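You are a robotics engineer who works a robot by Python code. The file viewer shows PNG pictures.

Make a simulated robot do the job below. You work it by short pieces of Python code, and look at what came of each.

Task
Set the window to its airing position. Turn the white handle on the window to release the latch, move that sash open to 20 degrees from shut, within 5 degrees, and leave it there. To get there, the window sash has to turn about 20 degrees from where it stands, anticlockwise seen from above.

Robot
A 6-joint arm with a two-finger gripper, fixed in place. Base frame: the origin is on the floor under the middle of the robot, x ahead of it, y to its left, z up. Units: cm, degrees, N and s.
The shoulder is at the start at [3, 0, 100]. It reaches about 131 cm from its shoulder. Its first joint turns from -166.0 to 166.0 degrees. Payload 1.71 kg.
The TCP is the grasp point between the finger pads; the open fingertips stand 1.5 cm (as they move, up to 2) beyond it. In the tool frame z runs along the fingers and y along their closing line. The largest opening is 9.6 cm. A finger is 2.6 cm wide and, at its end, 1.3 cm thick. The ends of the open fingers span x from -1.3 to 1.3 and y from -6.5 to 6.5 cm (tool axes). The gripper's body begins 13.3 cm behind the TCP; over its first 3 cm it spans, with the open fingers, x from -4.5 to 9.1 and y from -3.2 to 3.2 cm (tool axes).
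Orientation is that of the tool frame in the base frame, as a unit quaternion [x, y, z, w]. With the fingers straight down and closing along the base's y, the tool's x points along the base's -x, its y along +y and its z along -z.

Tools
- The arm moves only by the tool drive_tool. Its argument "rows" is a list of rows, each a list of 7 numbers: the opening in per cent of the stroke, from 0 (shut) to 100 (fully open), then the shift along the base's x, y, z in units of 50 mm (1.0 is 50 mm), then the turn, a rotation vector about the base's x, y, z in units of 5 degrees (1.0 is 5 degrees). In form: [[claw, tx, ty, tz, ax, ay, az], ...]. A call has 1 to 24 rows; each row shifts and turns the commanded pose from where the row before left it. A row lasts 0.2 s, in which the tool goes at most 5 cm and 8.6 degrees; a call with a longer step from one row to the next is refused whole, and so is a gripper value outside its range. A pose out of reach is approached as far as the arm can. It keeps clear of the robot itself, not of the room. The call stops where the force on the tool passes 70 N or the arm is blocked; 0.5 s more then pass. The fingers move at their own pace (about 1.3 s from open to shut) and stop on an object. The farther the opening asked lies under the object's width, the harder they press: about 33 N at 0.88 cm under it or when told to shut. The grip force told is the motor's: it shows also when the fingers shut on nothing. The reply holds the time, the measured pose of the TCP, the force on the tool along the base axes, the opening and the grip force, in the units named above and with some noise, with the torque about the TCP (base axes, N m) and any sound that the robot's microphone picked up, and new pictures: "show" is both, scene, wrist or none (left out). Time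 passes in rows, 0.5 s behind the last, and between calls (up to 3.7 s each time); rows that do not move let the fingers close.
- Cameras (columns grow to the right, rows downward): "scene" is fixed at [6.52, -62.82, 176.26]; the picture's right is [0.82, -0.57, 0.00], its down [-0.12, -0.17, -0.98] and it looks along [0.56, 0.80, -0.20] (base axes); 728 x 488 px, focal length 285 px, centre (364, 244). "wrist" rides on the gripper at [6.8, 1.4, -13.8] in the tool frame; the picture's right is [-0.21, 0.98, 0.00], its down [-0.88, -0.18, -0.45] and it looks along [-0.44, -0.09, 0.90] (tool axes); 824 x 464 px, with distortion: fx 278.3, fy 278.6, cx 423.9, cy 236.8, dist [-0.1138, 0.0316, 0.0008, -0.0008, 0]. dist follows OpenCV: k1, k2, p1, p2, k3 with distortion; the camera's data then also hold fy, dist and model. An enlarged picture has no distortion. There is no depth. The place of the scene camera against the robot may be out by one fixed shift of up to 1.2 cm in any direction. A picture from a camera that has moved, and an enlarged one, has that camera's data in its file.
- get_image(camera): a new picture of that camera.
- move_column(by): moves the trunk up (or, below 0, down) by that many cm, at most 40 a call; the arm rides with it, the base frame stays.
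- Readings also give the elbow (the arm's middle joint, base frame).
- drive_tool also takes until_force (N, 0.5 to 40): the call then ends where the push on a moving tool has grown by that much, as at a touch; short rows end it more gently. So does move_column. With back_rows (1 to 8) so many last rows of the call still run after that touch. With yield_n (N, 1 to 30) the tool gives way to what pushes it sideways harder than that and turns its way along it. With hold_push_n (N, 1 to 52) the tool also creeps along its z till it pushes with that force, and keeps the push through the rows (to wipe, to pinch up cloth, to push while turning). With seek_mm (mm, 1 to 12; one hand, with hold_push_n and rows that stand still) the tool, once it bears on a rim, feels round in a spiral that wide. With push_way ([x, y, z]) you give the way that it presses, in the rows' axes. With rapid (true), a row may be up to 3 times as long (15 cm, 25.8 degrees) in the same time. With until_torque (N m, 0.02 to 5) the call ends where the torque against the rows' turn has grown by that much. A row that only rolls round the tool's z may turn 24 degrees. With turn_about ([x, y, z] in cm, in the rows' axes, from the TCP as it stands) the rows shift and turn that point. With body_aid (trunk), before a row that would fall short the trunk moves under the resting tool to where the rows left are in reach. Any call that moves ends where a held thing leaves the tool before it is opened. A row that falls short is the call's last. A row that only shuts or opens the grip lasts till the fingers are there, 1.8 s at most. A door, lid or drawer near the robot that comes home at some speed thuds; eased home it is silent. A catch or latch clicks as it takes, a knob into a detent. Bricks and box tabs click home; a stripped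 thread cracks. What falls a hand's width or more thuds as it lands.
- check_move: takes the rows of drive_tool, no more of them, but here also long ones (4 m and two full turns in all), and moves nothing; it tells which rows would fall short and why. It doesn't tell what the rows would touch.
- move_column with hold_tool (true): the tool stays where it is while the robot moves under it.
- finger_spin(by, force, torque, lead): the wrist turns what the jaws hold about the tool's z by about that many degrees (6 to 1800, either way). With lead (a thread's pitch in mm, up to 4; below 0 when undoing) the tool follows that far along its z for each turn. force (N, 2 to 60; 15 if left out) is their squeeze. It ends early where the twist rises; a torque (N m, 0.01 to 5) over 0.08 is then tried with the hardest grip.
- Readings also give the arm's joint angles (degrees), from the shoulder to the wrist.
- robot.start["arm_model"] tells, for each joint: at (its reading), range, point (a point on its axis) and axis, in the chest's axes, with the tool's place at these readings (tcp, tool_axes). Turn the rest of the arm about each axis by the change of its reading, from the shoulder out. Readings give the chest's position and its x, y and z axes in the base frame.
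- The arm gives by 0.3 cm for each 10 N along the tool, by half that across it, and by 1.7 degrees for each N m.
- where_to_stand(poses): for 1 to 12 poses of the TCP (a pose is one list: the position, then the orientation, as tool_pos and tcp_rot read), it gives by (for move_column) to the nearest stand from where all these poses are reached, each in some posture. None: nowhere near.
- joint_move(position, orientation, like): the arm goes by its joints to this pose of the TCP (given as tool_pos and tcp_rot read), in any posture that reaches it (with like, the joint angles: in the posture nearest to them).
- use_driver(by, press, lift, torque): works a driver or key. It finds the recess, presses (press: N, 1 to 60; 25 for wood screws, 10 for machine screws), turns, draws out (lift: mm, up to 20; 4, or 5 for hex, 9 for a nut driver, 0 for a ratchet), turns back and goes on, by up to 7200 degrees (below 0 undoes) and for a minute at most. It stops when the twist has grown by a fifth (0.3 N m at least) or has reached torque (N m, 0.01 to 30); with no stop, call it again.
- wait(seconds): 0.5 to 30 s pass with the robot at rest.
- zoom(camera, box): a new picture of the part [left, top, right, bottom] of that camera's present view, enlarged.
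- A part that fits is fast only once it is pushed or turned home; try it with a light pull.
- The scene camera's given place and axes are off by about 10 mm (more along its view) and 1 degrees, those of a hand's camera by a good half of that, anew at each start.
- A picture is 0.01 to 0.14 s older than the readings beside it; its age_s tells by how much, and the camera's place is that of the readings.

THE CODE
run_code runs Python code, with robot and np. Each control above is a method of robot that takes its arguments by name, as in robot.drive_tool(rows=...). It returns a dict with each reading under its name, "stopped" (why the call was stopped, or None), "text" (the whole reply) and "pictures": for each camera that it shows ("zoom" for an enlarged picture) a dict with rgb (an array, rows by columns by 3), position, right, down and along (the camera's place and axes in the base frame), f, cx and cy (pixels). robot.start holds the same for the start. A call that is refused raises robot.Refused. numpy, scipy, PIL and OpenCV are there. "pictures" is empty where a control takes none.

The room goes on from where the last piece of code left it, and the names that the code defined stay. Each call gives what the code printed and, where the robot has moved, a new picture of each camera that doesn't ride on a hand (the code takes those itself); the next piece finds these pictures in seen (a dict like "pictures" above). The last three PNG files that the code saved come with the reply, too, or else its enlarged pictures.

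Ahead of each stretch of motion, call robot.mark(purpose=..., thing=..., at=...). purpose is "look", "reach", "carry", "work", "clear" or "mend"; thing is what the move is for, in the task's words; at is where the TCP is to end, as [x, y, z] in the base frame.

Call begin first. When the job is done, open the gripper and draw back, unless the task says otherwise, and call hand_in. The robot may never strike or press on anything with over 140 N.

Request:
begin()

```text
The code runs in /workdir/runs/start0.
clock: 0.0
tool_pos: [56.09, 13.92, 147.19]
tcp_rot: [-0.001, 1.0, 0.0, -0.001]
ft_force: [-0.8, 1.3, -0.4]
moment: [-0.03, -0.02, 0.0]
opening: 9.59
grip_force: 0.2
joint angles: [-15.3, 3.0, 0.0, 59.4, -0.2, 89.2, 15.3]
elbow: [5.49, 0.73, 149.71]
trunk travel left (down, up): [-16.7, 22.3]
chest position: [1.65, -0.16, 99.93]
chest axes: [[0.9999, 0.0, -0.0156], [0.0, 1.0, 0.0], [0.0156, 0.0, 0.9999]]
at 0 s; pictures: scene
```

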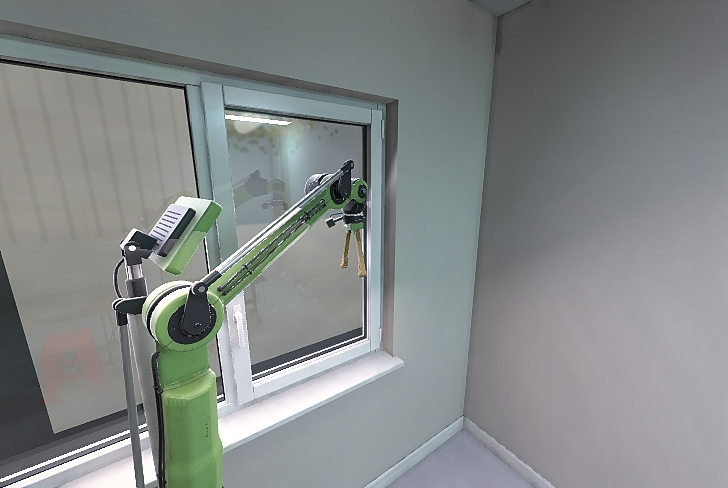

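```python
from PIL import Image
import json
s=robot.start
for k,v in s.items():
    if k!='pictures': print(k, v)
for k,p in s['pictures'].items():
    print(k,{a:b for a,b in p.items() if a!='rgb'})
r=robot.get_image(camera='wrist')
p=r['pictures']['wrist']; print({a:b for a,b in p.items() if a!='rgb'})
W0=p
Image.fromarray(p['rgb']).save('w0.png')
r=robot.zoom(camera='scene',box=[180,260,300,380])
p=r['pictures']['zoom']; print({a:b for a,b in p.items() if a!='rgb'})
Z0=p
Image.fromarray(p['rgb']).save('z0.png')
r=robot.zoom(camera='scene',box=[150,50,450,450])
p=r['pictures']['zoom']; print({a:b for a,b in p.items() if a!='rgb'})
Z1=p
Image.fromarray(p['rgb']).save('z1.png')
```

```text
stopped None
text clock: 0.0
tool_pos: [56.09, 13.92, 147.19]
tcp_rot: [-0.001, 1.0, 0.0, -0.001]
ft_force: [-0.8, 1.3, -0.4]
moment: [-0.03, -0.02, 0.0]
opening: 9.59
grip_force: 0.2
joint angles: [-15.3, 3.0, 0.0, 59.4, -0.2, 89.2, 15.3]
elbow: [5.49, 0.73, 149.71]
trunk travel left (down, up): [-16.7, 22.3]
chest position: [1.65, -0.16, 99.93]
chest axes: [[0.9999, 0.0, -0.0156], [0.0, 1.0, 0.0], [0.0156, 0.0, 0.9999]]
clock 0.0
tool_pos [56.09, 13.92, 147.19]
tcp_rot [-0.001, 1.0, 0.0, -0.001]
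ft_force [-0.8, 1.3, -0.4]
moment [-0.03, -0.02, 0.0]
opening 9.59
grip_force 0.2
joint angles [-15.3, 3.0, 0.0, 59.4, -0.2, 89.2, 15.3]
elbow [5.49, 0.73, 149.71]
trunk travel left (down, up) [-16.7, 22.3]
chest position [1.65, -0.16, 99.93]
chest axes [[0.9999, 0.0, -0.0156], [0.0, 1.0, 0.0], [0.0156, 0.0, 0.9999]]
arm_model {'at': [-15.31, 2.98, 0.0, 59.38, -0.19, 89.19, 15.3], 'range': [[-164.0, 164.0], [-52.0, 84.0], [0.0, 0.0], [28.0, 167.0], [-164.0, 164.0], [-115.0, 115.0], [-172.0, 172.0]], 'point': [[1.71, 0.0, -17.74], [1.44, 0.0, 0.06], [1.95, 0.2, 15.03], [3.16, 0.68, 49.95], [41.04, 11.15, 74.01], [50.69, 13.79, 74.16], [50.88, 13.79, 67.67]], 'axis': [[0.0156, 0.0, -0.9999], [0.0, 0.0, 0.0], [0.0, 0.0, 0.0], [0.0, 0.0, 0.0], [0.9644, 0.264, 0.0151], [-0.2639, 0.9645, -0.0075], [0.0302, 0.0005, -0.9996]], 'slides': [False, False, False, False, False, False, False], 'tcp': [51.45, 13.8, 48.97], 'tool_axes': [[-0.9996, -0.0002, -0.0302], [-0.0002, 1.0, 0.0005], [0.0302, 0.0005, -0.9996]]}
scene {'position': array([  6.52, -62.82, 176.26]), 'right': array([ 0.8212, -0.5706,  0.    ]), 'down': array([-0.115 , -0.1655, -0.9795]), 'along': array([ 0.5589,  0.8044, -0.2015]), 'f': 285.1, 'cx': 364.0, 'cy': 244.0, 'age_s': 0.089}
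wrist {'position': array([ 49.39,  15.38, 160.96]), 'right': array([2.059e-01, 9.786e-01, 3.000e-04]), 'down': array([ 0.8768, -0.1847,  0.444 ]), 'along': array([ 0.4345, -0.0911, -0.896 ]), 'f': 278.3, 'cx': 423.9, 'cy': 236.8, 'fy': 278.6, 'dist': array([-0.1138,  0.0316,  0.0008, -0.0008,  0.    ]), 'model': 'radial', 'age_s': 0.048}
{'position': array([ 49.39,  15.38, 160.96]), 'right': array([2.059e-01, 9.786e-01, 3.000e-04]), 'down': array([ 0.8768, -0.1847,  0.444 ]), 'along': array([ 0.4345, -0.0911, -0.896 ]), 'f': 278.3, 'cx': 423.9, 'cy': 236.8, 'fy': 278.6, 'dist': array([-0.1138,  0.0316,  0.0008, -0.0008,  0.    ]), 'model': 'radial', 'age_s': 0.048}
{'position': array([  6.52, -62.82, 176.26]), 'right': array([ 0.8212, -0.5706,  0.    ]), 'down': array([-0.115 , -0.1655, -0.9795]), 'along': array([ 0.5589,  0.8044, -0.2015]), 'f': 1159.3, 'cx': 868.3, 'cy': -65.1, 'age_s': 0.089}
{'position': array([  6.52, -62.82, 176.26]), 'right': array([ 0.8212, -0.5706,  0.    ]), 'down': array([-0.115 , -0.1655, -0.9795]), 'along': array([ 0.5589,  0.8044, -0.2015]), 'f': 347.8, 'cx': 442.1, 'cy': 236.7, 'age_s': 0.089}
at 0 s; pictures: w0.png, z0.png, z1.png
```

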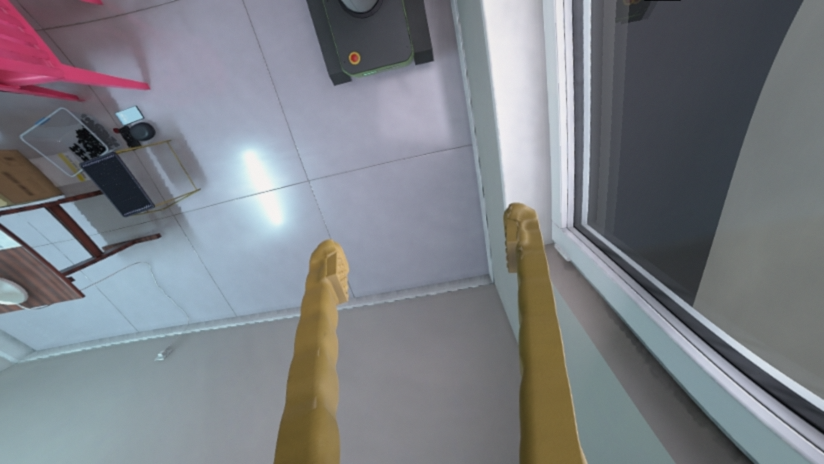

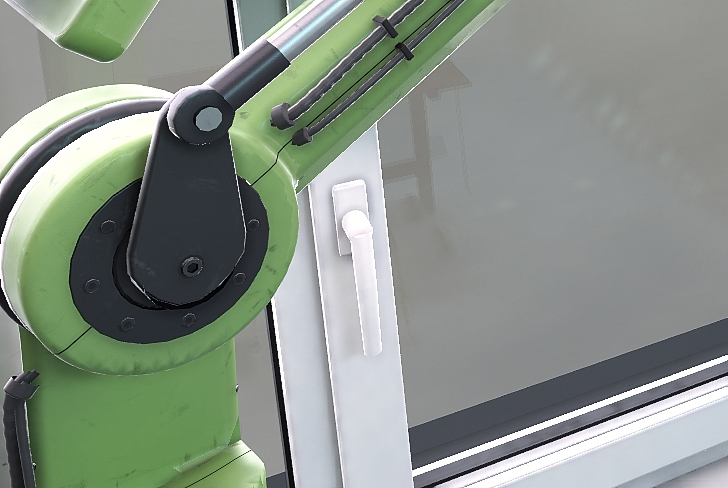

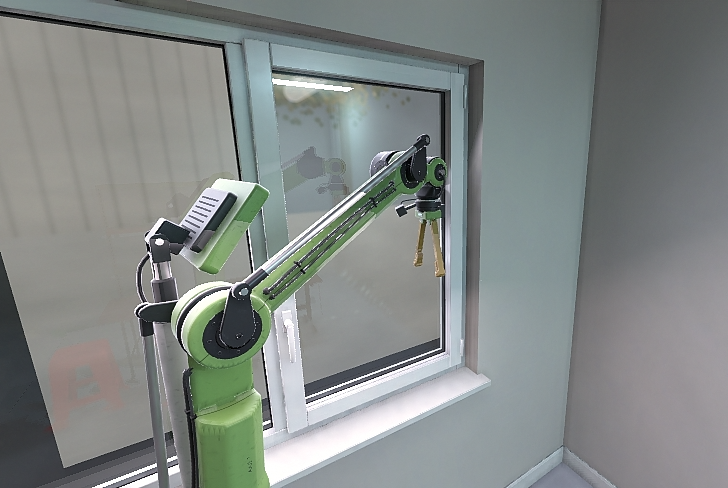

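```python
import cv2
def zoom(cam,box,name):
    r=robot.zoom(camera=cam,box=box)
    p=r['pictures']['zoom']
    Image.fromarray(p['rgb']).save(name)
    return p
def ray(p,u,v):
    if 'dist' in p and p.get('dist') is not None and np.any(np.array(p['dist'])!=0):
        K=np.array([[p['f'],0,p['cx']],[0,p.get('fy',p['f']),p['cy']],[0,0,1]])
        q=cv2.undistortPointsIter(np.array([[[u,v]]],float),K,np.array(p['dist'],float),None,None,(3,100,1e-9))[0,0]
        x,y=q
    else:
        x=(u-p['cx'])/p['f']; y=(v-p['cy'])/p.get('fy',p['f'])
    d=x*np.array(p['right'])+y*np.array(p['down'])+np.array(p['along'])
    return np.array(p['position'],float), d/np.linalg.norm(d)
def tri(*rays):
    A=np.zeros((3,3));b=np.zeros(3)
    for o,d in rays:
        M=np.eye(3)-np.outer(d,d);A+=M;b+=M@o
    x=np.linalg.solve(A,b)
    return x,[float(np.linalg.norm(np.cross(x-o,d))) for o,d in rays]
def onplane(r,ax,val):
    o,d=r; return o+d*(val-o[ax])/d[ax]
Z2=zoom('scene',[330,300,450,380],'z2.png')
Z3=zoom('wrist',[470,170,650,300],'z3.png')
Z4=zoom('scene',[330,80,450,160],'z4.png')
print({a:b for a,b in Z3.items() if a!='rgb'})
```

```text
{'position': array([ 49.39,  15.38, 160.96]), 'right': array([2.059e-01, 9.786e-01, 3.000e-04]), 'down': array([ 0.8768, -0.1847,  0.444 ]), 'along': array([ 0.4345, -0.0911, -0.896 ]), 'f': 912.7, 'cx': -65.0, 'cy': 237.1, 'age_s': 0.048}
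at 0 s; pictures: z2.png, z3.png, z4.png
```

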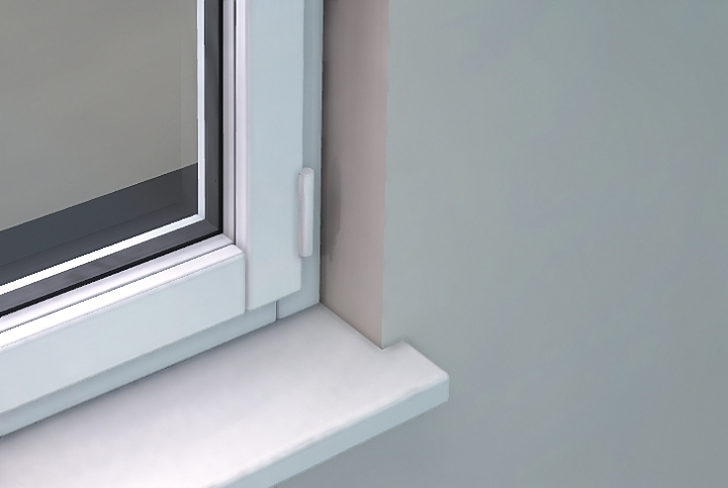

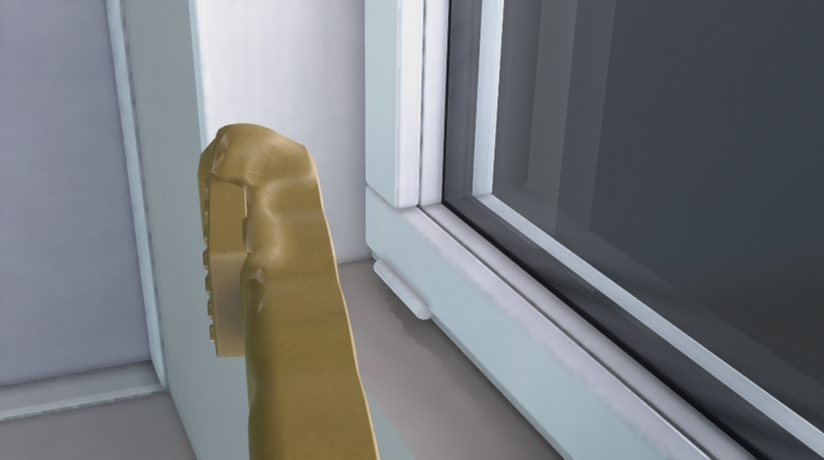

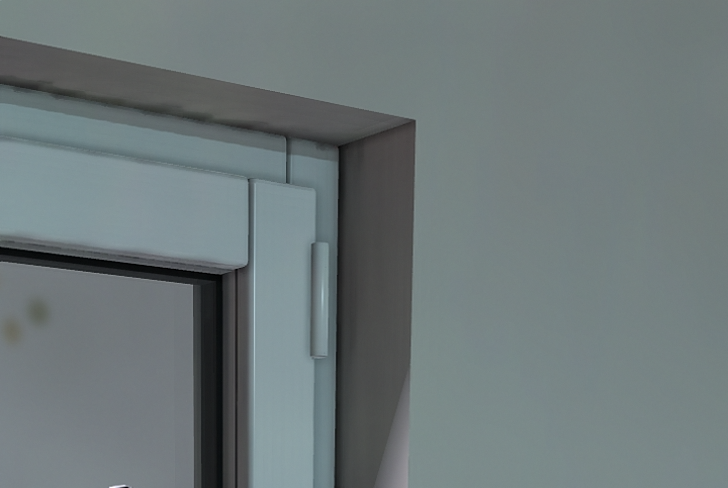

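```python
S0=robot.start['pictures']['scene']
print('hinge top',tri(ray(Z2,306,170),ray(Z3,424,313)))
print('hinge bot',tri(ray(Z2,305,256),ray(Z3,379,264)))
print('joint top',tri(ray(Z2,245,253),ray(Z3,399,208)))
print('joint bot',tri(ray(Z2,246,311),ray(Z3,366,184)))
print('gasket corner',tri(ray(Z2,222,233),ray(Z3,442,203)))
print('white corner',tri(ray(Z2,201,217),ray(Z3,483,196)))
print('floor corner',tri(ray(S0,464,428),ray(Z3,151,361)))
for y in (44,46,48,50,52):
    print(y)
    for n,(p,u,v) in dict(plate_tl=(Z0,333,184),plate_tr=(Z0,364,180),plate_bl=(Z0,339,256),sash_bl=(Z1,288,433),sash_tl=(Z1,244,40),sash_tr=(Z4,316,189),sash_br=(Z2,301,290),hingeU=(Z4,320,243),hingeL=(Z2,306,170)).items():
        print('  ',n,onplane(ray(p,u,v),1,y).round(1))
Z5=zoom('scene',[215,295,265,355],'z5.png')
```

```text
hinge top (array([ 89.91756543,  42.67385238, 104.8091939 ]), [0.12793699852265078, 0.12793699852267368])
hinge bot (array([90.32428936, 43.05543825, 96.56259447]), [0.042460834211498696, 0.042460834211479635])
joint top (array([84.44924324, 43.65675872, 98.54904441]), [0.001832125235908401, 0.0018321252359037887])
joint bot (array([84.56772668, 43.44778532, 93.28291736]), [0.11891417810013707, 0.11891417810014394])
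gasket corner (array([84.25781441, 46.54605457, 99.12142928]), [0.10907345543885943, 0.10907345543885838])
white corner (array([84.10923138, 49.37877206, 99.35969428]), [0.16354224155659022, 0.16354224155662148])
floor corner (array([158.53445978,  35.83315454,  10.99915201]), [0.9263653118583431, 0.926365311858352])
44
   plate_tl [ 22.6  44.  133.6]
   plate_tr [ 25.1  44.  133.4]
   plate_bl [ 22.5  44.  126.7]
   sash_bl [20.9 44.  92.7]
   sash_tl [ 20.2  44.  207. ]
   sash_tr [ 90.5  44.  208.6]
   sash_br [90.7 44.  92.8]
   hingeU [ 90.9  44.  204.9]
   hingeL [ 91.1  44.  103.9]
46
   plate_tl [ 22.9  46.  132.8]
   plate_tr [ 25.5  46.  132.6]
   plate_bl [ 22.8  46.  125.8]
   sash_bl [21.2 46.  91.1]
   sash_tl [ 20.4  46.  207.6]
   sash_tr [ 92.1  46.  209.2]
   sash_br [92.3 46.  91.2]
   hingeU [ 92.5  46.  205.5]
   hingeL [ 92.7  46.  102.6]
48
   plate_tl [ 23.2  48.  132. ]
   plate_tr [ 25.8  48.  131.8]
   plate_bl [ 23.1  48.  124.8]
   sash_bl [21.5 48.  89.5]
   sash_tl [ 20.7  48.  208.2]
   sash_tr [ 93.6  48.  209.8]
   sash_br [93.9 48.  89.6]
   hingeU [ 94.1  48.  206. ]
   hingeL [ 94.3  48.  101.2]
50
   plate_tl [ 23.5  50.  131.2]
   plate_tr [ 26.2  50.  131. ]
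   plate_bl [ 23.4  50.  123.9]
   sash_bl [21.8 50.  88. ]
   sash_tl [ 20.9  50.  208.8]
   sash_tr [ 95.2  50.  210.4]
   sash_br [95.5 50.  88.1]
   hingeU [ 95.7  50.  206.5]
   hingeL [95.9 50.  99.9]
52
   plate_tl [ 23.8  52.  130.4]
   plate_tr [ 26.5  52.  130.2]
   plate_bl [ 23.7  52.  123. ]
   sash_bl [22.  52.  86.4]
   sash_tl [ 21.2  52.  209.4]
   sash_tr [ 96.8  52.  211. ]
   sash_br [97.  52.  86.5]
   hingeU [ 97.3  52.  207.1]
   hingeL [97.4 52.  98.5]
at 0 s; pictures: z5.png
```

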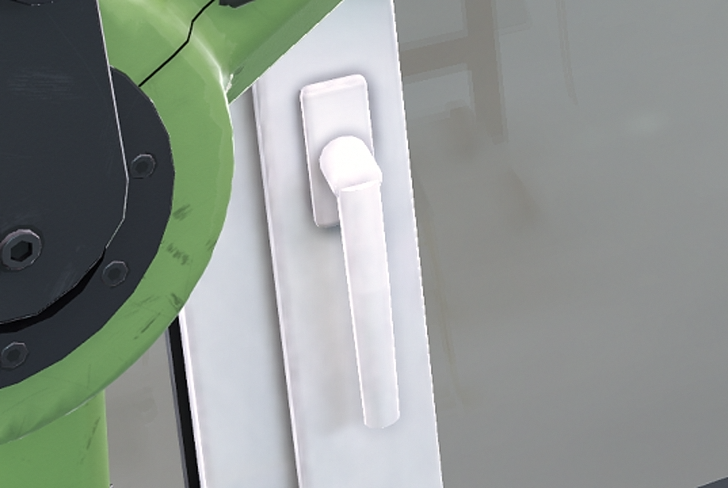

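```python
from scipy.spatial.transform import Rotation as R, Slerp
def Rgrasp(a):
    a=np.radians(a); z=np.array([0,np.cos(a),-np.sin(a)]); y=np.array([1.,0,0]); x=np.cross(y,z)
    return R.from_matrix(np.c_[x,y,z])
def rows_from(poses,p0,r0,claw):
    rows=[];p=np.array(p0,float);r=r0
    for i,(q,s) in enumerate(poses):
        c=claw[i] if hasattr(claw,'__len__') else claw
        rows.append([float(c)]+list((np.array(q)-p)/5)+list((s*r.inv()).as_rotvec(degrees=True)/5))
        p=np.array(q,float);r=s
    return [[float(v) for v in row] for row in rows]
def about(p,r,c,axis,deg):
    T=R.from_rotvec(np.array(axis,float)*deg,degrees=True)
    return np.array(c)+T.apply(np.array(p)-np.array(c)),T*r
P0=np.array(robot.start['tool_pos']);R0=R.from_quat(robot.start['tcp_rot'])
for a in (0,16,22):
    Rg=Rgrasp(a); g=np.array([24,40,123.]); piv=[24,40,130]; H=[91,43.5,0]
    pre=g-Rg.apply([0,0,10])
    poses=[(pre,Rg),(g,Rg)]
    for t in (30,60,90): poses.append(about(g,Rg,piv,[0,-1,0],t))
    pt,rt=poses[-1]
    for t in (7,14,21): poses.append(about(pt,rt,H,[0,0,1],t))
    pe,re=poses[-1]
    poses.append((pe-re.apply([0,0,9]),re))
    print(a,robot.check_move(rows=rows_from(poses,P0,R0,100))['text'])
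    print(robot.where_to_stand(poses=[list(map(float,p))+list(map(float,r.as_quat())) for p,r in poses])['text'])
Z6=zoom('scene',[60,130,400,488],'z6.png')
```

```text
0 would fall short: row 8, 9 (row 8: the arm would meet the robot's body; short by 2.5 cm and 2.0 degrees; no clear posture reaches the last pose from here; it does with the tool turned by [20.0, 8.0, -21.0] degrees about the base axes; with body_aid the robot looks for a place from which the rows are in reach)
by: None
16 would fall short: row 9 (row 9: the arm would meet the robot's body; short by 4.1 cm and 0.0 degrees; no clear posture reaches the last pose from here; it does with the tool turned by [11.0, 1.0, -11.0] degrees about the base axes; with body_aid the robot looks for a place from which the rows are in reach)
by: None
22 would fall short: row 9 (row 9: the arm would meet the robot's body; short by 1.5 cm and 0.0 degrees; no clear posture reaches the last pose from here; it does with the tool turned by [-15.0, 0.0, 0.0] degrees about the base axes; with body_aid the robot looks for a place from which the rows are in reach)
by: None
at 0 s; pictures: scene, z6.png
```

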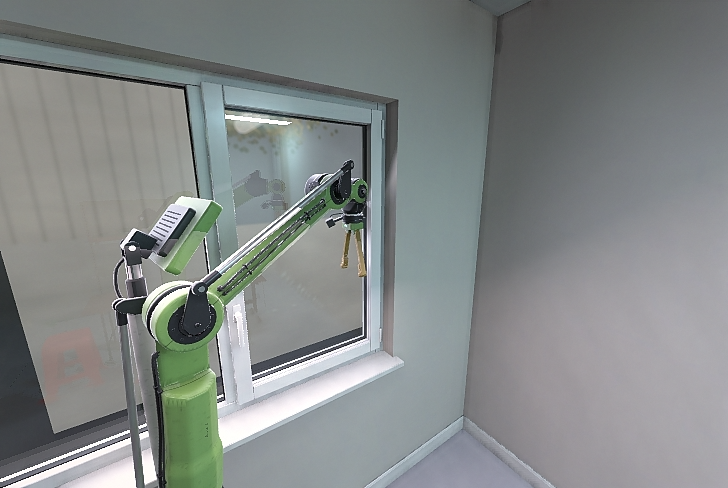

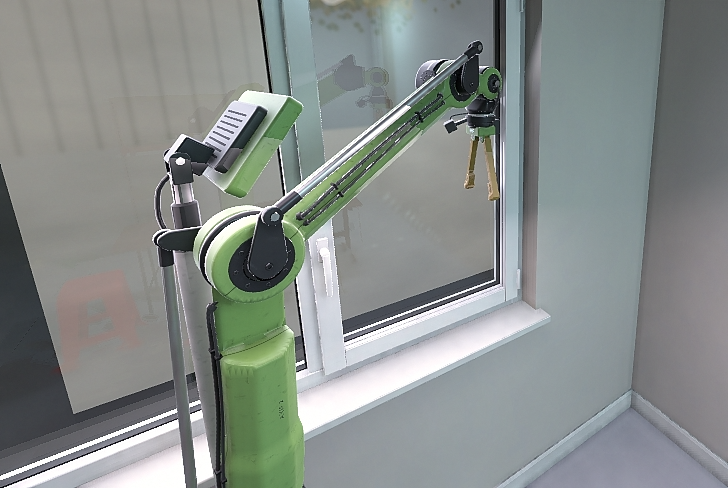

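```python
def ik(p,r,trunk=0):
    z=r.apply([0,0,1]); w=np.array(p)-25.2*z-np.array([3.1,-0.16,100+trunk])
    az=np.arctan2(w[1],w[0]); rad=np.hypot(w[0],w[1]); d=np.hypot(rad,w[2]); L1,L2=49.9,54.9
    el=np.arctan2(w[2],rad)+np.arccos((L1**2+d*d-L2**2)/(2*L1*d))
    e=L1*np.array([np.cos(el)*np.cos(az),np.cos(el)*np.sin(az),np.sin(el)])
    f=(w-e)/L2
    return dict(az=round(np.degrees(az)),lean=round(90-np.degrees(el)),elb=round(np.degrees(np.arccos(f@e/L1))),q6=round(np.degrees(np.arccos(f@z))),e=(e+[3.1,-.16,100+trunk]).round().tolist())
for a in (0,16,22,28,34):
    Rg=Rgrasp(a); g=np.array([24,40,123.]); piv=[24,40,130]; H=[91,43.5,0]
    pre=g-Rg.apply([0,0,10])
    poses=[(pre,Rg),(g,Rg)]
    for t in (30,60,90): poses.append(about(g,Rg,piv,[0,-1,0],t))
    pt,rt=poses[-1]
    for t in (7,14,21): poses.append(about(pt,rt,H,[0,0,1],t))
    pe,re=poses[-1]
    print('a',a,'end',pe.round(1))
    for p,r in poses+[(pe-re.apply([0,0,9]),re)]: print('   ',ik(p,r))
    ex=[about(pt,rt,H,[0,0,1],t) for t in (23,25,27,29,31)]
    print('  more open:',robot.check_move(rows=rows_from(poses+ex,P0,R0,100))['text'][:150])
    ex=[(pe-re.apply([0,0,d]),re) for d in (3,5,7,9,11,13,15)]
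    print('  retreat:',robot.check_move(rows=rows_from(poses+ex,P0,R0,100))['text'][:150])
```

```text
a 0 end [ 36.2  18.7 130. ]
    {'az': 13, 'lean': -38, 'elb': 145, 'q6': 77, 'e': [-27.0, -7.0, 139.0]}
    {'az': 36, 'lean': -31, 'elb': 142, 'q6': 57, 'e': [-18.0, -15.0, 143.0]}
    {'az': 32, 'lean': -26, 'elb': 139, 'q6': 61, 'e': [-16.0, -12.0, 145.0]}
    {'az': 29, 'lean': -25, 'elb': 135, 'q6': 63, 'e': [-15.0, -10.0, 145.0]}
    {'az': 28, 'lean': -25, 'elb': 131, 'q6': 63, 'e': [-15.0, -10.0, 145.0]}
    {'az': 14, 'lean': -23, 'elb': 130, 'q6': 83, 'e': [-16.0, -5.0, 146.0]}
    {'az': 2, 'lean': -18, 'elb': 127, 'q6': 101, 'e': [-12.0, -1.0, 147.0]}
    {'az': -6, 'lean': -10, 'elb': 121, 'q6': 115, 'e': [-6.0, 1.0, 149.0]}
    {'az': -16, 'lean': -5, 'elb': 116, 'q6': 124, 'e': [-1.0, 1.0, 150.0]}
  more open: would fall short: row 8, 9, 10, 11, 12, 13 (row 8: the arm would meet the robot's body; short by 2.5 cm and 2.0 degrees; no clear posture reaches the 
  retreat: would fall short: row 8, 9, 10, 11, 12, 13, 14, 15 (row 8: the arm would meet the robot's body; short by 2.5 cm and 2.0 degrees; no clear posture reac
a 16 end [ 36.2  18.7 130. ]
    {'az': 17, 'lean': -41, 'elb': 136, 'q6': 72, 'e': [-28.0, -10.0, 138.0]}
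    {'az': 37, 'lean': -33, 'elb': 136, 'q6': 51, 'e': [-19.0, -17.0, 142.0]}
    {'az': 37, 'lean': -33, 'elb': 136, 'q6': 43, 'e': [-19.0, -17.0, 142.0]}
    {'az': 37, 'lean': -33, 'elb': 136, 'q6': 38, 'e': [-19.0, -17.0, 142.0]}
    {'az': 37, 'lean': -33, 'elb': 136, 'q6': 38, 'e': [-19.0, -17.0, 142.0]}
    {'az': 18, 'lean': -34, 'elb': 136, 'q6': 64, 'e': [-23.0, -9.0, 142.0]}
    {'az': 1, 'lean': -28, 'elb': 133, 'q6': 87, 'e': [-20.0, -1.0, 144.0]}
    {'az': -10, 'lean': -19, 'elb': 127, 'q6': 104, 'e': [-13.0, 3.0, 147.0]}
    {'az': -23, 'lean': -15, 'elb': 124, 'q6': 116, 'e': [-9.0, 5.0, 148.0]}
  more open: would fall short: row 10, 11, 12, 13 (row 10: the arm would meet the robot's body; short by 0.4 cm and 0.0 degrees; no clear posture reaches the last 
  retreat: would fall short: row 11, 12, 13, 14, 15 (row 11: the arm would meet the robot's body; short by 2.1 cm and 0.0 degrees; no clear posture reaches the l
a 22 end [ 36.2  18.7 130. ]
    {'az': 20, 'lean': -41, 'elb': 132, 'q6': 71, 'e': [-28.0, -11.0, 138.0]}
    {'az': 39, 'lean': -33, 'elb': 133, 'q6': 51, 'e': [-18.0, -17.0, 142.0]}
    {'az': 40, 'lean': -35, 'elb': 134, 'q6': 38, 'e': [-18.0, -19.0, 141.0]}
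    {'az': 42, 'lean': -35, 'elb': 135, 'q6': 28, 'e': [-18.0, -19.0, 141.0]}
    {'az': 42, 'lean': -35, 'elb': 137, 'q6': 28, 'e': [-18.0, -20.0, 141.0]}
    {'az': 21, 'lean': -37, 'elb': 137, 'q6': 55, 'e': [-25.0, -11.0, 140.0]}
    {'az': 2, 'lean': -32, 'elb': 135, 'q6': 81, 'e': [-23.0, -1.0, 142.0]}
    {'az': -11, 'lean': -23, 'elb': 130, 'q6': 99, 'e': [-16.0, 3.0, 146.0]}
    {'az': -25, 'lean': -19, 'elb': 127, 'q6': 113, 'e': [-12.0, 7.0, 147.0]}
  more open: would fall short: row 12, 13 (row 12: the arm would meet the robot's body; short by 2.1 cm and 2.0 degrees; no clear posture reaches the last pose fro
  retreat: would fall short: row 12, 13, 14, 15 (row 12: the arm would meet the robot's body; short by 1.5 cm and 0.0 degrees; no clear posture reaches the last 
a 28 end [ 36.2  18.7 130. ]
    {'az': 23, 'lean': -40, 'elb': 129, 'q6': 70, 'e': [-26.0, -13.0, 138.0]}
    {'az': 41, 'lean': -33, 'elb': 130, 'q6': 51, 'e': [-17.0, -18.0, 142.0]}
    {'az': 44, 'lean': -35, 'elb': 132, 'q6': 34, 'e': [-18.0, -20.0, 141.0]}
    {'az': 47, 'lean': -37, 'elb': 135, 'q6': 19, 'e': [-17.0, -22.0, 140.0]}
    {'az': 48, 'lean': -37, 'elb': 137, 'q6': 17, 'e': [-17.0, -22.0, 140.0]}
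    {'az': 25, 'lean': -41, 'elb': 139, 'q6': 44, 'e': [-26.0, -14.0, 138.0]}
    {'az': 3, 'lean': -36, 'elb': 137, 'q6': 73, 'e': [-26.0, -2.0, 140.0]}
    {'az': -12, 'lean': -26, 'elb': 132, 'q6': 94, 'e': [-19.0, 4.0, 145.0]}
    {'az': -27, 'lean': -24, 'elb': 130, 'q6': 110, 'e': [-15.0, 9.0, 146.0]}
  more open: would fall short: row 13 (row 13: the arm would meet the robot's body; short by 1.3 cm and 1.0 degrees; no clear posture reaches the last pose from he
  retreat: would fall short: row 13, 14, 15 (row 13: the arm would meet the robot's body; short by 1.4 cm and 0.0 degrees; no clear posture reaches the last pose
a 34 end [ 36.2  18.7 130. ]
    {'az': 28, 'lean': -39, 'elb': 125, 'q6': 70, 'e': [-24.0, -15.0, 139.0]}
    {'az': 43, 'lean': -32, 'elb': 127, 'q6': 52, 'e': [-16.0, -18.0, 142.0]}
    {'az': 48, 'lean': -35, 'elb': 130, 'q6': 33, 'e': [-16.0, -22.0, 141.0]}
    {'az': 53, 'lean': -37, 'elb': 134, 'q6': 12, 'e': [-15.0, -24.0, 140.0]}
    {'az': 54, 'lean': -37, 'elb': 138, 'q6': 10, 'e': [-15.0, -25.0, 140.0]}
    {'az': 31, 'lean': -43, 'elb': 140, 'q6': 33, 'e': [-26.0, -18.0, 136.0]}
    {'az': 5, 'lean': -40, 'elb': 139, 'q6': 65, 'e': [-29.0, -3.0, 138.0]}
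    {'az': -12, 'lean': -30, 'elb': 134, 'q6': 89, 'e': [-22.0, 5.0, 143.0]}
    {'az': -30, 'lean': -29, 'elb': 133, 'q6': 106, 'e': [-18.0, 12.0, 144.0]}
  more open: would fall short: row 6 (row 6: the arm can't take that pose from this posture; short by 7.5 cm and 8.0 degrees; another posture of the arm reaches th
  retreat: would fall short: row 6, 14, 15 (row 6: the arm can't take that pose from this posture; short by 7.5 cm and 8.0 degrees; no clear posture reaches the
at 0 s; pictures: scene
```

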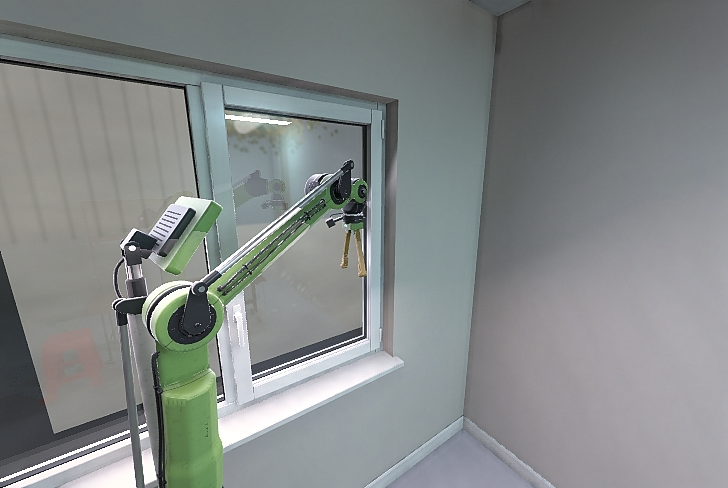

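```python
def ease(n,ramp=0.25):
    t=(np.arange(n)+.5)/n
    v=np.minimum(1,np.minimum(t,1-t)/ramp)
    return np.cumsum(v)/v.sum()
Rg=Rgrasp(22)
P1=np.array([33,25.5,130.5])
sl=Slerp([0,1],R.concatenate([R0,Rg]))
poses=[(P0+(P1-P0)*s,sl(min(s,1))) for s in ease(17,0.2)]
rows=rows_from(poses,P0,R0,np.linspace(100,70,17))
print(max(np.linalg.norm(r[4:])*5 for r in rows))
c=robot.check_move(rows=rows);print(c['text'])
if 'would fall short' not in c['text']:
    robot.mark(purpose='reach',thing='white handle on the window',at=P1.tolist())
    r=robot.drive_tool(rows=rows,show='wrist');print(r['text'])
    W1=r['pictures']['wrist'];Image.fromarray(W1['rgb']).save('w1.png')
    Pc,Rc=P1,Rg
```

```text
7.932030817490912
every row is in reach
clock: 4.3
tool_pos: [32.94, 25.62, 130.68]
tcp_rot: [0.586, 0.588, 0.394, -0.395]
ft_force: [-0.8, -0.7, 0.1]
moment: [0.02, 0.04, -0.02]
opening: 6.66
grip_force: 0.1
joint angles: [-4.5, -34.4, 0.0, 90.6, 67.8, 85.6, 90.8]
elbow: [-25.15, -1.9, 141.24]
joints allow a turn about the tool's z of: [80.0, -260.0]
trunk travel left (down, up): [-16.7, 22.3]
chest position: [1.62, -0.17, 99.93]
chest axes: [[0.9999, 0.0, -0.0153], [0.0, 1.0, 0.0], [0.0153, 0.0, 0.9999]]
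at 4 s; pictures: scene, w1.png
```

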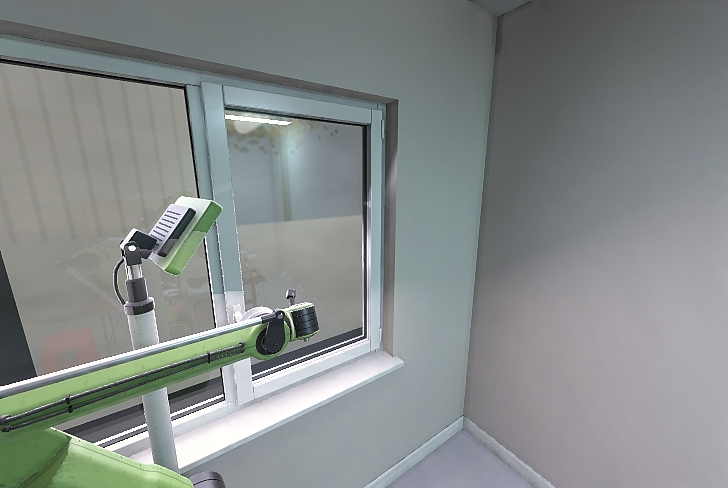

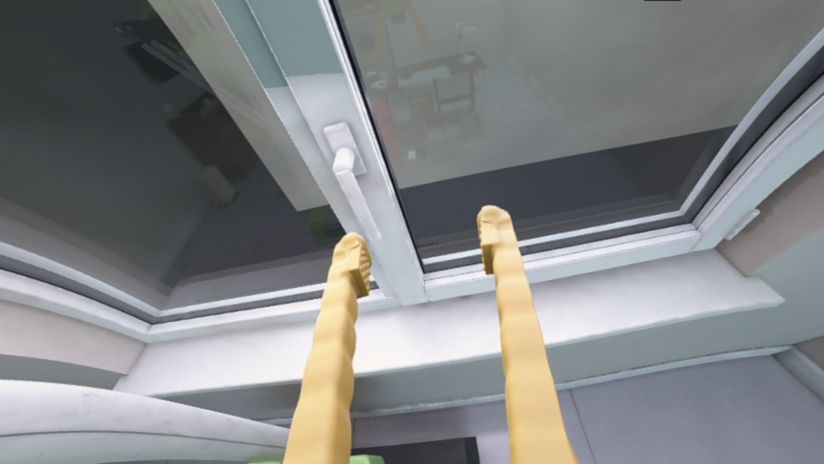

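```python
A1=zoom('wrist',[270,110,450,250],'a1.png')
A2=zoom('wrist',[660,180,800,320],'a2.png')
A3=zoom('wrist',[370,250,490,330],'a3.png')
for p in (A1,A2,A3): print({a:b for a,b in p.items() if a!='rgb'},p['rgb'].shape)
```

```text
{'position': array([ 34.23,  15.26, 141.97]), 'right': array([ 0.979 , -0.0756, -0.1897]), 'down': array([-0.1823, -0.7419, -0.6453]), 'along': array([-0.0919,  0.6662, -0.7401]), 'f': 866.7, 'cx': 623.4, 'cy': 417.5, 'age_s': 0.033} (460, 824, 3)
{'position': array([ 34.23,  15.26, 141.97]), 'right': array([ 0.979 , -0.0756, -0.1897]), 'down': array([-0.1823, -0.7419, -0.6453]), 'along': array([-0.0919,  0.6662, -0.7401]), 'f': 821.2, 'cx': -575.4, 'cy': 187.5, 'age_s': 0.033} (460, 824, 3)
{'position': array([ 34.23,  15.26, 141.97]), 'right': array([ 0.979 , -0.0756, -0.1897]), 'down': array([-0.1823, -0.7419, -0.6453]), 'along': array([-0.0919,  0.6662, -0.7401]), 'f': 1566.6, 'cx': 376.4, 'cy': -74.1, 'age_s': 0.033} (460, 824, 3)
at 4 s; pictures: a1.png, a2.png, a3.png
```

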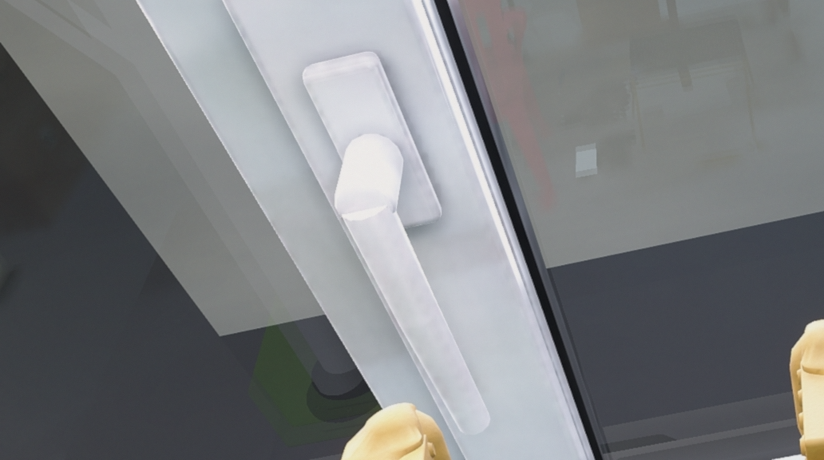

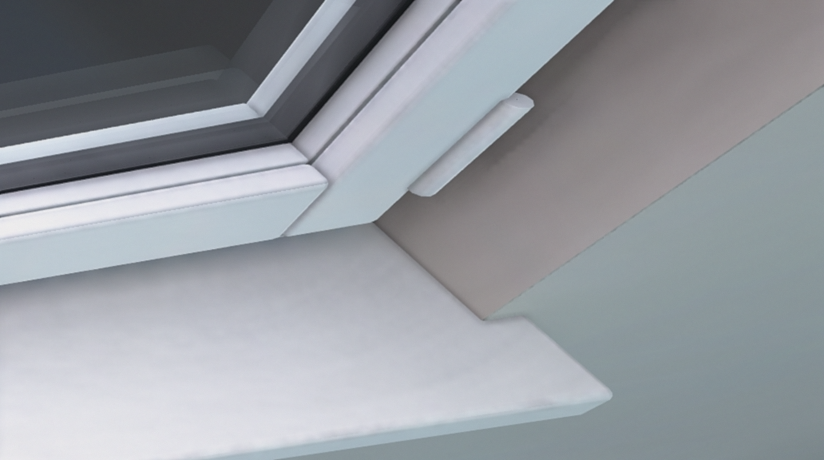

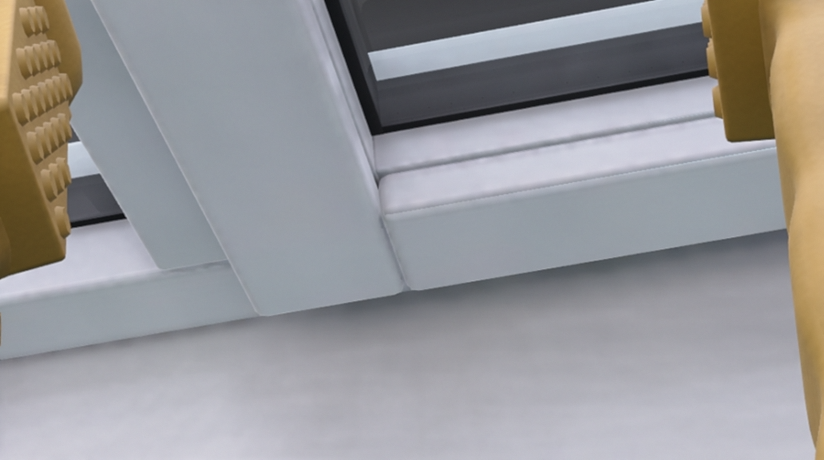

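```python
np.set_printoptions(precision=2,suppress=True)
print('plate tl',tri(ray(Z5,302,90),ray(A1,303,72)))
print('plate tr',tri(ray(Z5,365,79),ray(A1,376,58)))
print('lever top',tri(ray(Z5,360,187),ray(A1,365,216)))
print('lever tip',tri(ray(Z5,383,428),ray(A1,475,433)))
print('sash bl',tri(ray(Z1,288,433),ray(A3,260,317)))
print('hinge top',tri(ray(Z2,306,170),ray(A2,524,100)),tri(ray(Z3,424,313),ray(A2,524,100)))
print('joint top',tri(ray(Z2,245,253),ray(A2,328,184)),tri(ray(Z3,399,208),ray(A2,328,184)))
print('joint bot',tri(ray(Z2,246,311),ray(A2,283,237)),tri(ray(Z3,366,184),ray(A2,283,237)))
print('gasket',tri(ray(Z2,222,233),ray(A2,291,143)),tri(ray(Z3,442,203),ray(A2,291,143)))
print('sill',tri(ray(Z2,448,378),ray(A2,611,396)))
for y in (43,44,45,46):
    print(y,onplane(ray(A3,408,291),1,y),onplane(ray(A2,283,237),1,y),onplane(ray(A1,303,72),1,y-1),onplane(ray(A1,376,58),1,y-1),onplane(ray(A1,440,218),1,y-1))
```

```text
plate tl (array([ 22.86,  45.28, 131.13]), [1.552272706273929, 1.5522727062739088])
plate tr (array([ 25.5 ,  45.05, 131.12]), [1.5319324260608054, 1.5319324260607894])
lever top (array([ 24.33,  39.91, 128.37]), [1.4759462451691787, 1.4759462451691925])
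lever tip (array([ 24.45,  38.85, 117.82]), [1.1477892655970618, 1.1477892655970576])
sash bl (array([21.66, 42.98, 92.67]), [1.0051723094120335, 1.0051723094120444])
hinge top (array([ 90.45,  44.2 , 102.17]), [1.7912291489189092, 1.7912291489188747]) (array([96.47, 47.43, 95.46]), [0.18373279832901454, 0.18373279832900283])
joint top (array([83.53, 43.94, 97.04]), [1.7177097058686468, 1.7177097058686865]) (array([90.21, 48.43, 88.26]), [0.10686291445463847, 0.10686291445463929])
joint bot (array([83.34, 43.53, 92.14]), [1.5824698451207562, 1.5824698451207437]) (array([90.29, 48.09, 82.47]), [0.19172800028101544, 0.19172800028102124])
gasket (array([83.31, 46.93, 97.56]), [1.6849950866811787, 1.684995086681194]) (array([90.26, 51.98, 88.64]), [0.18144704715530213, 0.18144704715529933])
sill (array([97.11, 33.18, 86.14]), [1.6213913592130453, 1.6213913592130342])
43 [27.76 43.   91.52] [81.3  43.   91.99] [ 23.93  42.   130.82] [ 26.29  42.   130.73] [ 26.17  42.   124.68]
44 [27.53 44.   89.7 ] [83.   44.   90.19] [ 23.55  43.   130.4 ] [ 25.99  43.   130.31] [ 25.87  43.   124.04]
45 [27.3  45.   87.89] [84.69 45.   88.39] [ 23.16  44.   129.99] [ 25.69  44.   129.89] [ 25.57  44.   123.39]
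46 [27.06 46.   86.07] [86.39 46.   86.59] [ 22.78  45.   129.57] [ 25.4   45.   129.47] [ 25.27  45.   122.74]
at 4 s; pictures: none, as the robot has not moved
```

```python
P2=np.array([24.3,32,125.0])
poses=[(Pc+(P2-Pc)*s,Rg) for s in ease(7,0.35)]
rows=rows_from(poses,Pc,Rc,70)
c=robot.check_move(rows=rows);print(c['text'])
if 'would fall short' not in c['text']:
    robot.mark(purpose='reach',thing='white handle on the window',at=P2.tolist())
    r=robot.drive_tool(rows=rows,show='wrist');print(r['text'])
    Pc,Rc=P2,Rg
    r2=r
    W2=robot.get_image(camera='wrist')['pictures']['wrist'];Image.fromarray(W2['rgb']).save('w2.png')
    B1=zoom('wrist',[330,60,510,290],'b1.png')
    print({a:b for a,b in B1.items() if a!='rgb'})
```

```text
every row is in reach
clock: 6.2
tool_pos: [24.22, 31.78, 125.28]
tcp_rot: [0.585, 0.588, 0.395, -0.396]
ft_force: [0.9, -0.2, 0.3]
moment: [0.02, -0.03, -0.03]
opening: 6.66
grip_force: 0.0
joint angles: [-23.7, -44.7, 0.0, 90.4, 66.0, 67.9, 98.5]
elbow: [-29.23, -14.36, 135.73]
joints allow a turn about the tool's z of: [70.0, -270.0]
trunk travel left (down, up): [-16.7, 22.3]
chest position: [1.62, -0.16, 99.93]
chest axes: [[0.9999, -0.0001, -0.0153], [0.0001, 1.0, -0.0001], [0.0153, 0.0001, 0.9999]]
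{'position': array([ 25.56,  21.65, 136.64]), 'right': array([ 0.98, -0.08, -0.19]), 'down': array([-0.18, -0.74, -0.64]), 'along': array([-0.09,  0.66, -0.74]), 'f': 530.8, 'cx': 419.6, 'cy': 356.9, 'age_s': 0.027}
at 6 s; pictures: scene, w2.png, b1.png
```

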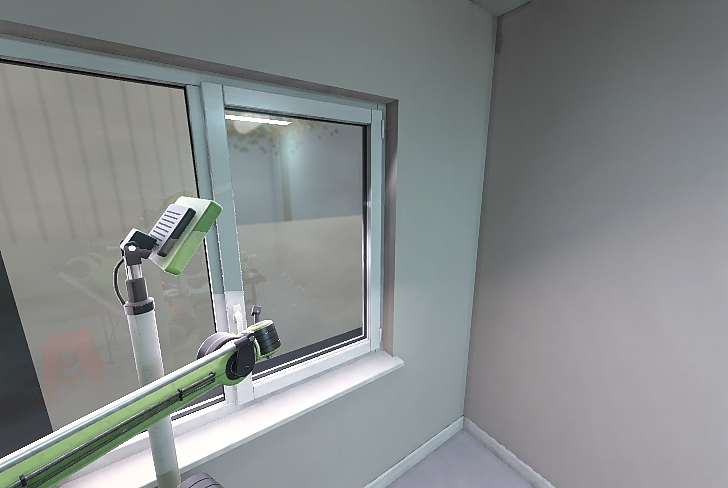

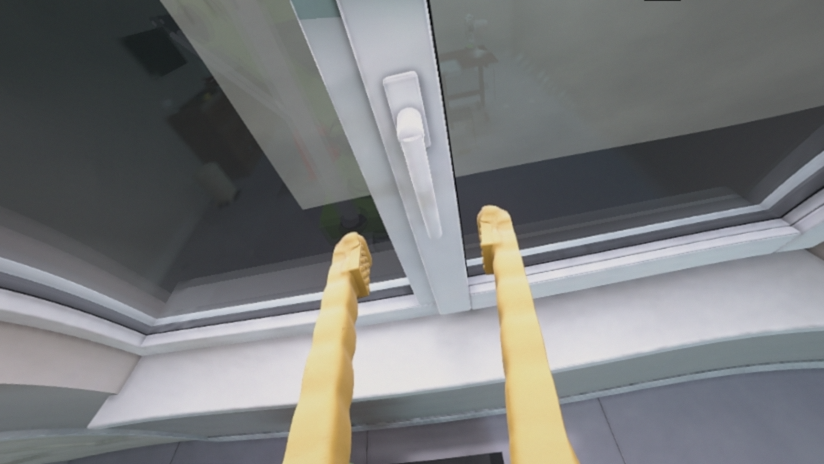

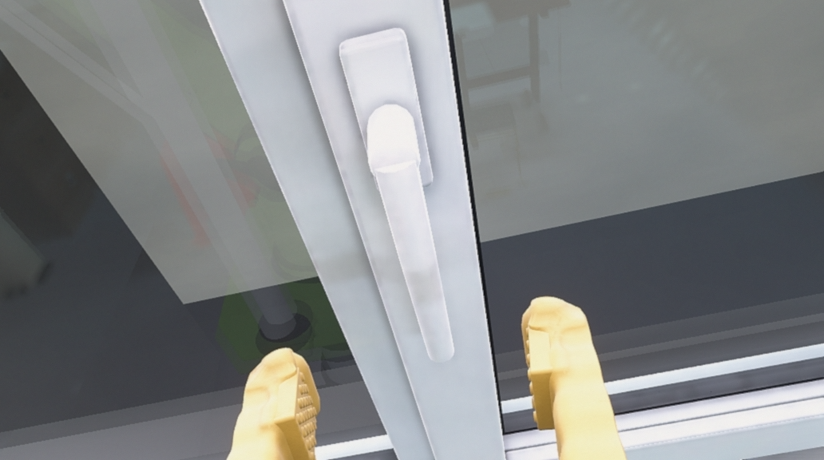

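```python
B2=zoom('wrist',[360,60,470,160],'b2.png')
B3=zoom('wrist',[400,255,520,335],'b3.png')
B4=zoom('wrist',[730,180,824,280],'b4.png')
print('plate tl',tri(ray(B1,340,49),ray(A1,303,72)))
print('plate tr',tri(ray(B1,404,35),ray(A1,376,58)))
print('lever top',tri(ray(B1,396,169),ray(A1,365,216)))
print('lever tip',tri(ray(B1,443,361),ray(A1,475,433)))
```

```text
plate tl (array([ 22.69,  45.25, 129.44]), [0.028486805484138147, 0.028486805484178413])
plate tr (array([ 25.32,  45.27, 129.35]), [0.009033103745680272, 0.009033103745701102])
lever top (array([ 24.08,  40.87, 126.16]), [0.0507947685389998, 0.05079476853899311])
lever tip (array([ 24.  ,  41.26, 113.98]), [0.06188599835823736, 0.0618859983582654])
at 6 s; pictures: b2.png, b3.png, b4.png
```

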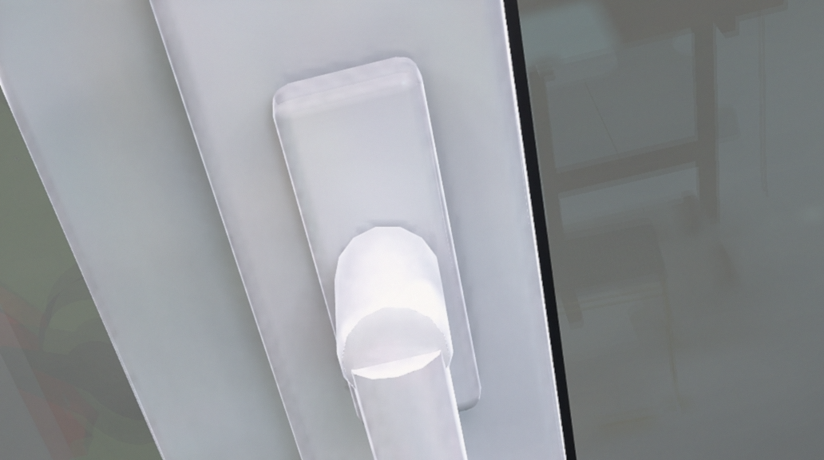

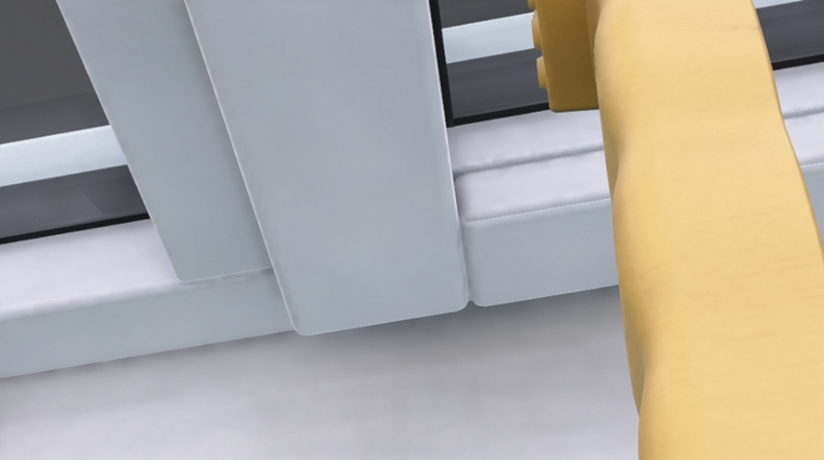

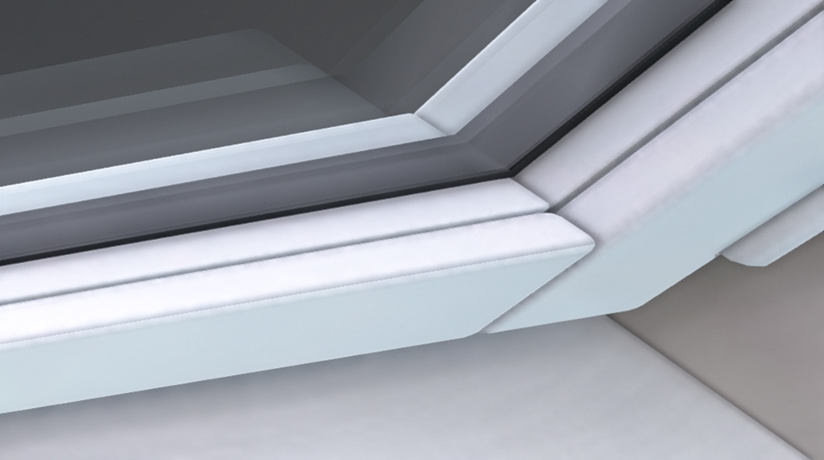

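```python
from scipy.optimize import least_squares
def camR(p): return np.c_[p['right'],p['down'],p['along']]
def is_scene(p): return abs(p['position'][1]+62.82)<.05
def corr(p,c):
    e=c[:6] if is_scene(p) else c[6:12]
    M=camR(p); M2=M@R.from_rotvec(e[:3],degrees=True).as_matrix()
    q=dict(p); q['position']=np.array(p['position'])+M@e[3:6]; q['right'],q['down'],q['along']=M2.T
    return q
def proj(p,X):
    v=camR(p).T@(np.array(X)-p['position']); x,y=v[:2]/v[2]
    if p.get('dist') is not None:
        k1,k2,p1,p2,k3=p['dist']; r2=x*x+y*y; f=1+k1*r2+k2*r2*r2
        x,y=x*f+2*p1*x*y+p2*(r2+2*x*x), y*f+p1*(r2+2*y*y)+2*p2*x*y
    return np.array([p['f']*x+p['cx'],p.get('fy',p['f'])*y+p['cy']])
obs={
'plate_tl':[(Z5,302,90),(A1,303,72),(B2,274,101)],
'plate_tr':[(Z5,365,79),(A1,377,58),(B2,418,68)],
'plate_br':[(A1,441,215),(B2,480,402)],
'lever_top':[(Z5,360,187),(A1,365,218),(B2,398,376)],
'lever_tip':[(Z5,383,428),(A1,475,433),(B1,443,361)],
'sash_bl':[(Z1,288,433),(A3,260,317),(B3,299,336)],
'jl_bot':[(A3,408,291),(B3,470,306)],
'jl_top':[(A3,383,216),(B3,462,224)],
'gask_l':[(A3,372,135),(B3,448,127)],
'hinge_top':[(Z2,306,170),(Z3,424,313),(A2,524,100)],
'hinge_bot':[(Z2,305,256),(Z3,379,264),(A2,421,191),(B4,745,260)],
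'jr_top':[(Z2,245,253),(Z3,399,208),(A2,328,184),(B4,595,244)],
'jr_bot':[(Z2,246,311),(Z3,366,184),(A2,283,237),(B4,480,333)],
'gask_r':[(Z2,222,233),(Z3,442,203),(A2,291,143),(B4,511,177)],
'sash_br':[(Z2,301,290),(A2,375,221),(B4,637,307),(Z3,366,244)],
'floor':[(S0,464,428),(Z3,151,361)],
'sash_tr':[(Z4,316,189)],
'sash_tl':[(Z1,244,40)],
}
names=list(obs)
X0=[tri(*[ray(*o) for o in obs[n]])[0] if len(obs[n])>1 else onplane(ray(*obs[n][0]),1,46) for n in names]
def res(v):
    c=v[:12]; X=dict(zip(names,v[14:].reshape(-1,3))); y0,k=v[12:14]; out=[]
    for n in names:
        for p,u,w in obs[n]:
            out+=list((proj(corr(p,c),X[n])-[u,w])/(p['f']/280*0.7))
    out+=list(c/np.array([1,1,1,1,1,1.5,.6,.6,.6,.4,.4,.6]))
    for n in ('sash_bl','jl_bot','jl_top','jr_top','jr_bot','sash_br','sash_tr','sash_tl'): out.append((X[n][1]-y0-k*(X[n][0]-24))/.1)
    for a,b in (('sash_bl','sash_br'),('jl_bot','jr_bot'),('jl_top','jr_top'),('gask_l','gask_r'),('sash_tl','sash_tr')): out.append((X[a][2]-X[b][2])/.1)
    for a,b in (('sash_bl','sash_tl'),('sash_br','sash_tr'),('lever_top','lever_tip')): out.append((X[a][0]-X[b][0])/.1)
    out.append(X['floor'][2]/.5)
    return np.array(out)
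sol=least_squares(res,np.r_[np.zeros(12),46,0,np.ravel(X0)],loss='soft_l1')
C=sol.x[:12];print(C,sol.x[12],np.degrees(sol.x[13]),sol.cost)
XX=dict(zip(names,sol.x[14:].reshape(-1,3)))
for n in names: print(n,XX[n])
for y in (41,41.5,42,45,45.5):
    print(y,'neck end centre',onplane(ray(corr(B2,C),396,360),1,y),'l/r',onplane(ray(corr(B2,C),352,371),1,y),onplane(ray(corr(B2,C),441,351),1,y),'neck base top',onplane(ray(corr(B2,C),378,227),1,y))
# finger check
for u,v in ((303,358),(524,310)):
    Rm=R.from_quat(r2['tcp_rot'])
    for P in (B1,corr(B1,C)):
        o,d=ray(P,u,v); o=Rm.inv().apply(o-r2['tool_pos']); d=Rm.inv().apply(d); print(onplane((o,d),2,1.0))
```

```text
[-1.04 -0.61  0.01  2.1   0.41 -0.42  0.33  0.2   0.01 -0.02 -0.3  -0.14] 46.655064832255384 0.17234779638474113 8.345068644173699
plate_tl [ 22.83  45.61 129.83]
plate_tr [ 25.52  45.53 129.8 ]
plate_br [ 25.47  45.57 123.07]
lever_top [ 24.16  41.31 126.37]
lever_tip [ 24.15  41.78 114.12]
sash_bl [21.2  46.63 86.13]
jl_bot [27.28 46.67 86.14]
jl_top [27.37 46.67 91.94]
gask_l [27.46 50.19 92.16]
hinge_top [93.58 46.13 98.45]
hinge_bot [93.76 46.3  89.89]
jr_top [87.33 46.87 91.94]
jr_bot [87.69 46.83 86.14]
gask_r [87.52 50.39 92.15]
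sash_br [93.71 46.86 86.13]
floor [164.33  38.18  -0.08]
sash_tr [ 93.71  46.86 206.25]
sash_tl [ 21.23  46.65 206.22]
41 neck end centre [ 24.21  41.   126.85] l/r [ 23.42  41.   126.83] [ 25.01  41.   126.84] neck base top [ 24.44  41.   129.11]
41.5 neck end centre [ 24.18  41.5  126.59] l/r [ 23.36  41.5  126.57] [ 24.99  41.5  126.57] neck base top [ 24.41  41.5  128.9 ]
42 neck end centre [ 24.14  42.   126.33] l/r [ 23.31  42.   126.3 ] [ 24.97  42.   126.31] neck base top [ 24.37  42.   128.7 ]
45 neck end centre [ 23.92  45.   124.75] l/r [ 22.97  45.   124.73] [ 24.88  45.   124.73] neck base top [ 24.19  45.   127.48]
45.5 neck end centre [ 23.88  45.5  124.49] l/r [ 22.91  45.5  124.46] [ 24.86  45.5  124.47] neck base top [ 24.16  45.5  127.27]
[ 0.28 -3.72  1.  ]
[ 0.7  -3.58  1.  ]
[0.43 3.15 1.  ]
[0.85 3.27 1.  ]
at 6 s; pictures: none, as the robot has not moved
```

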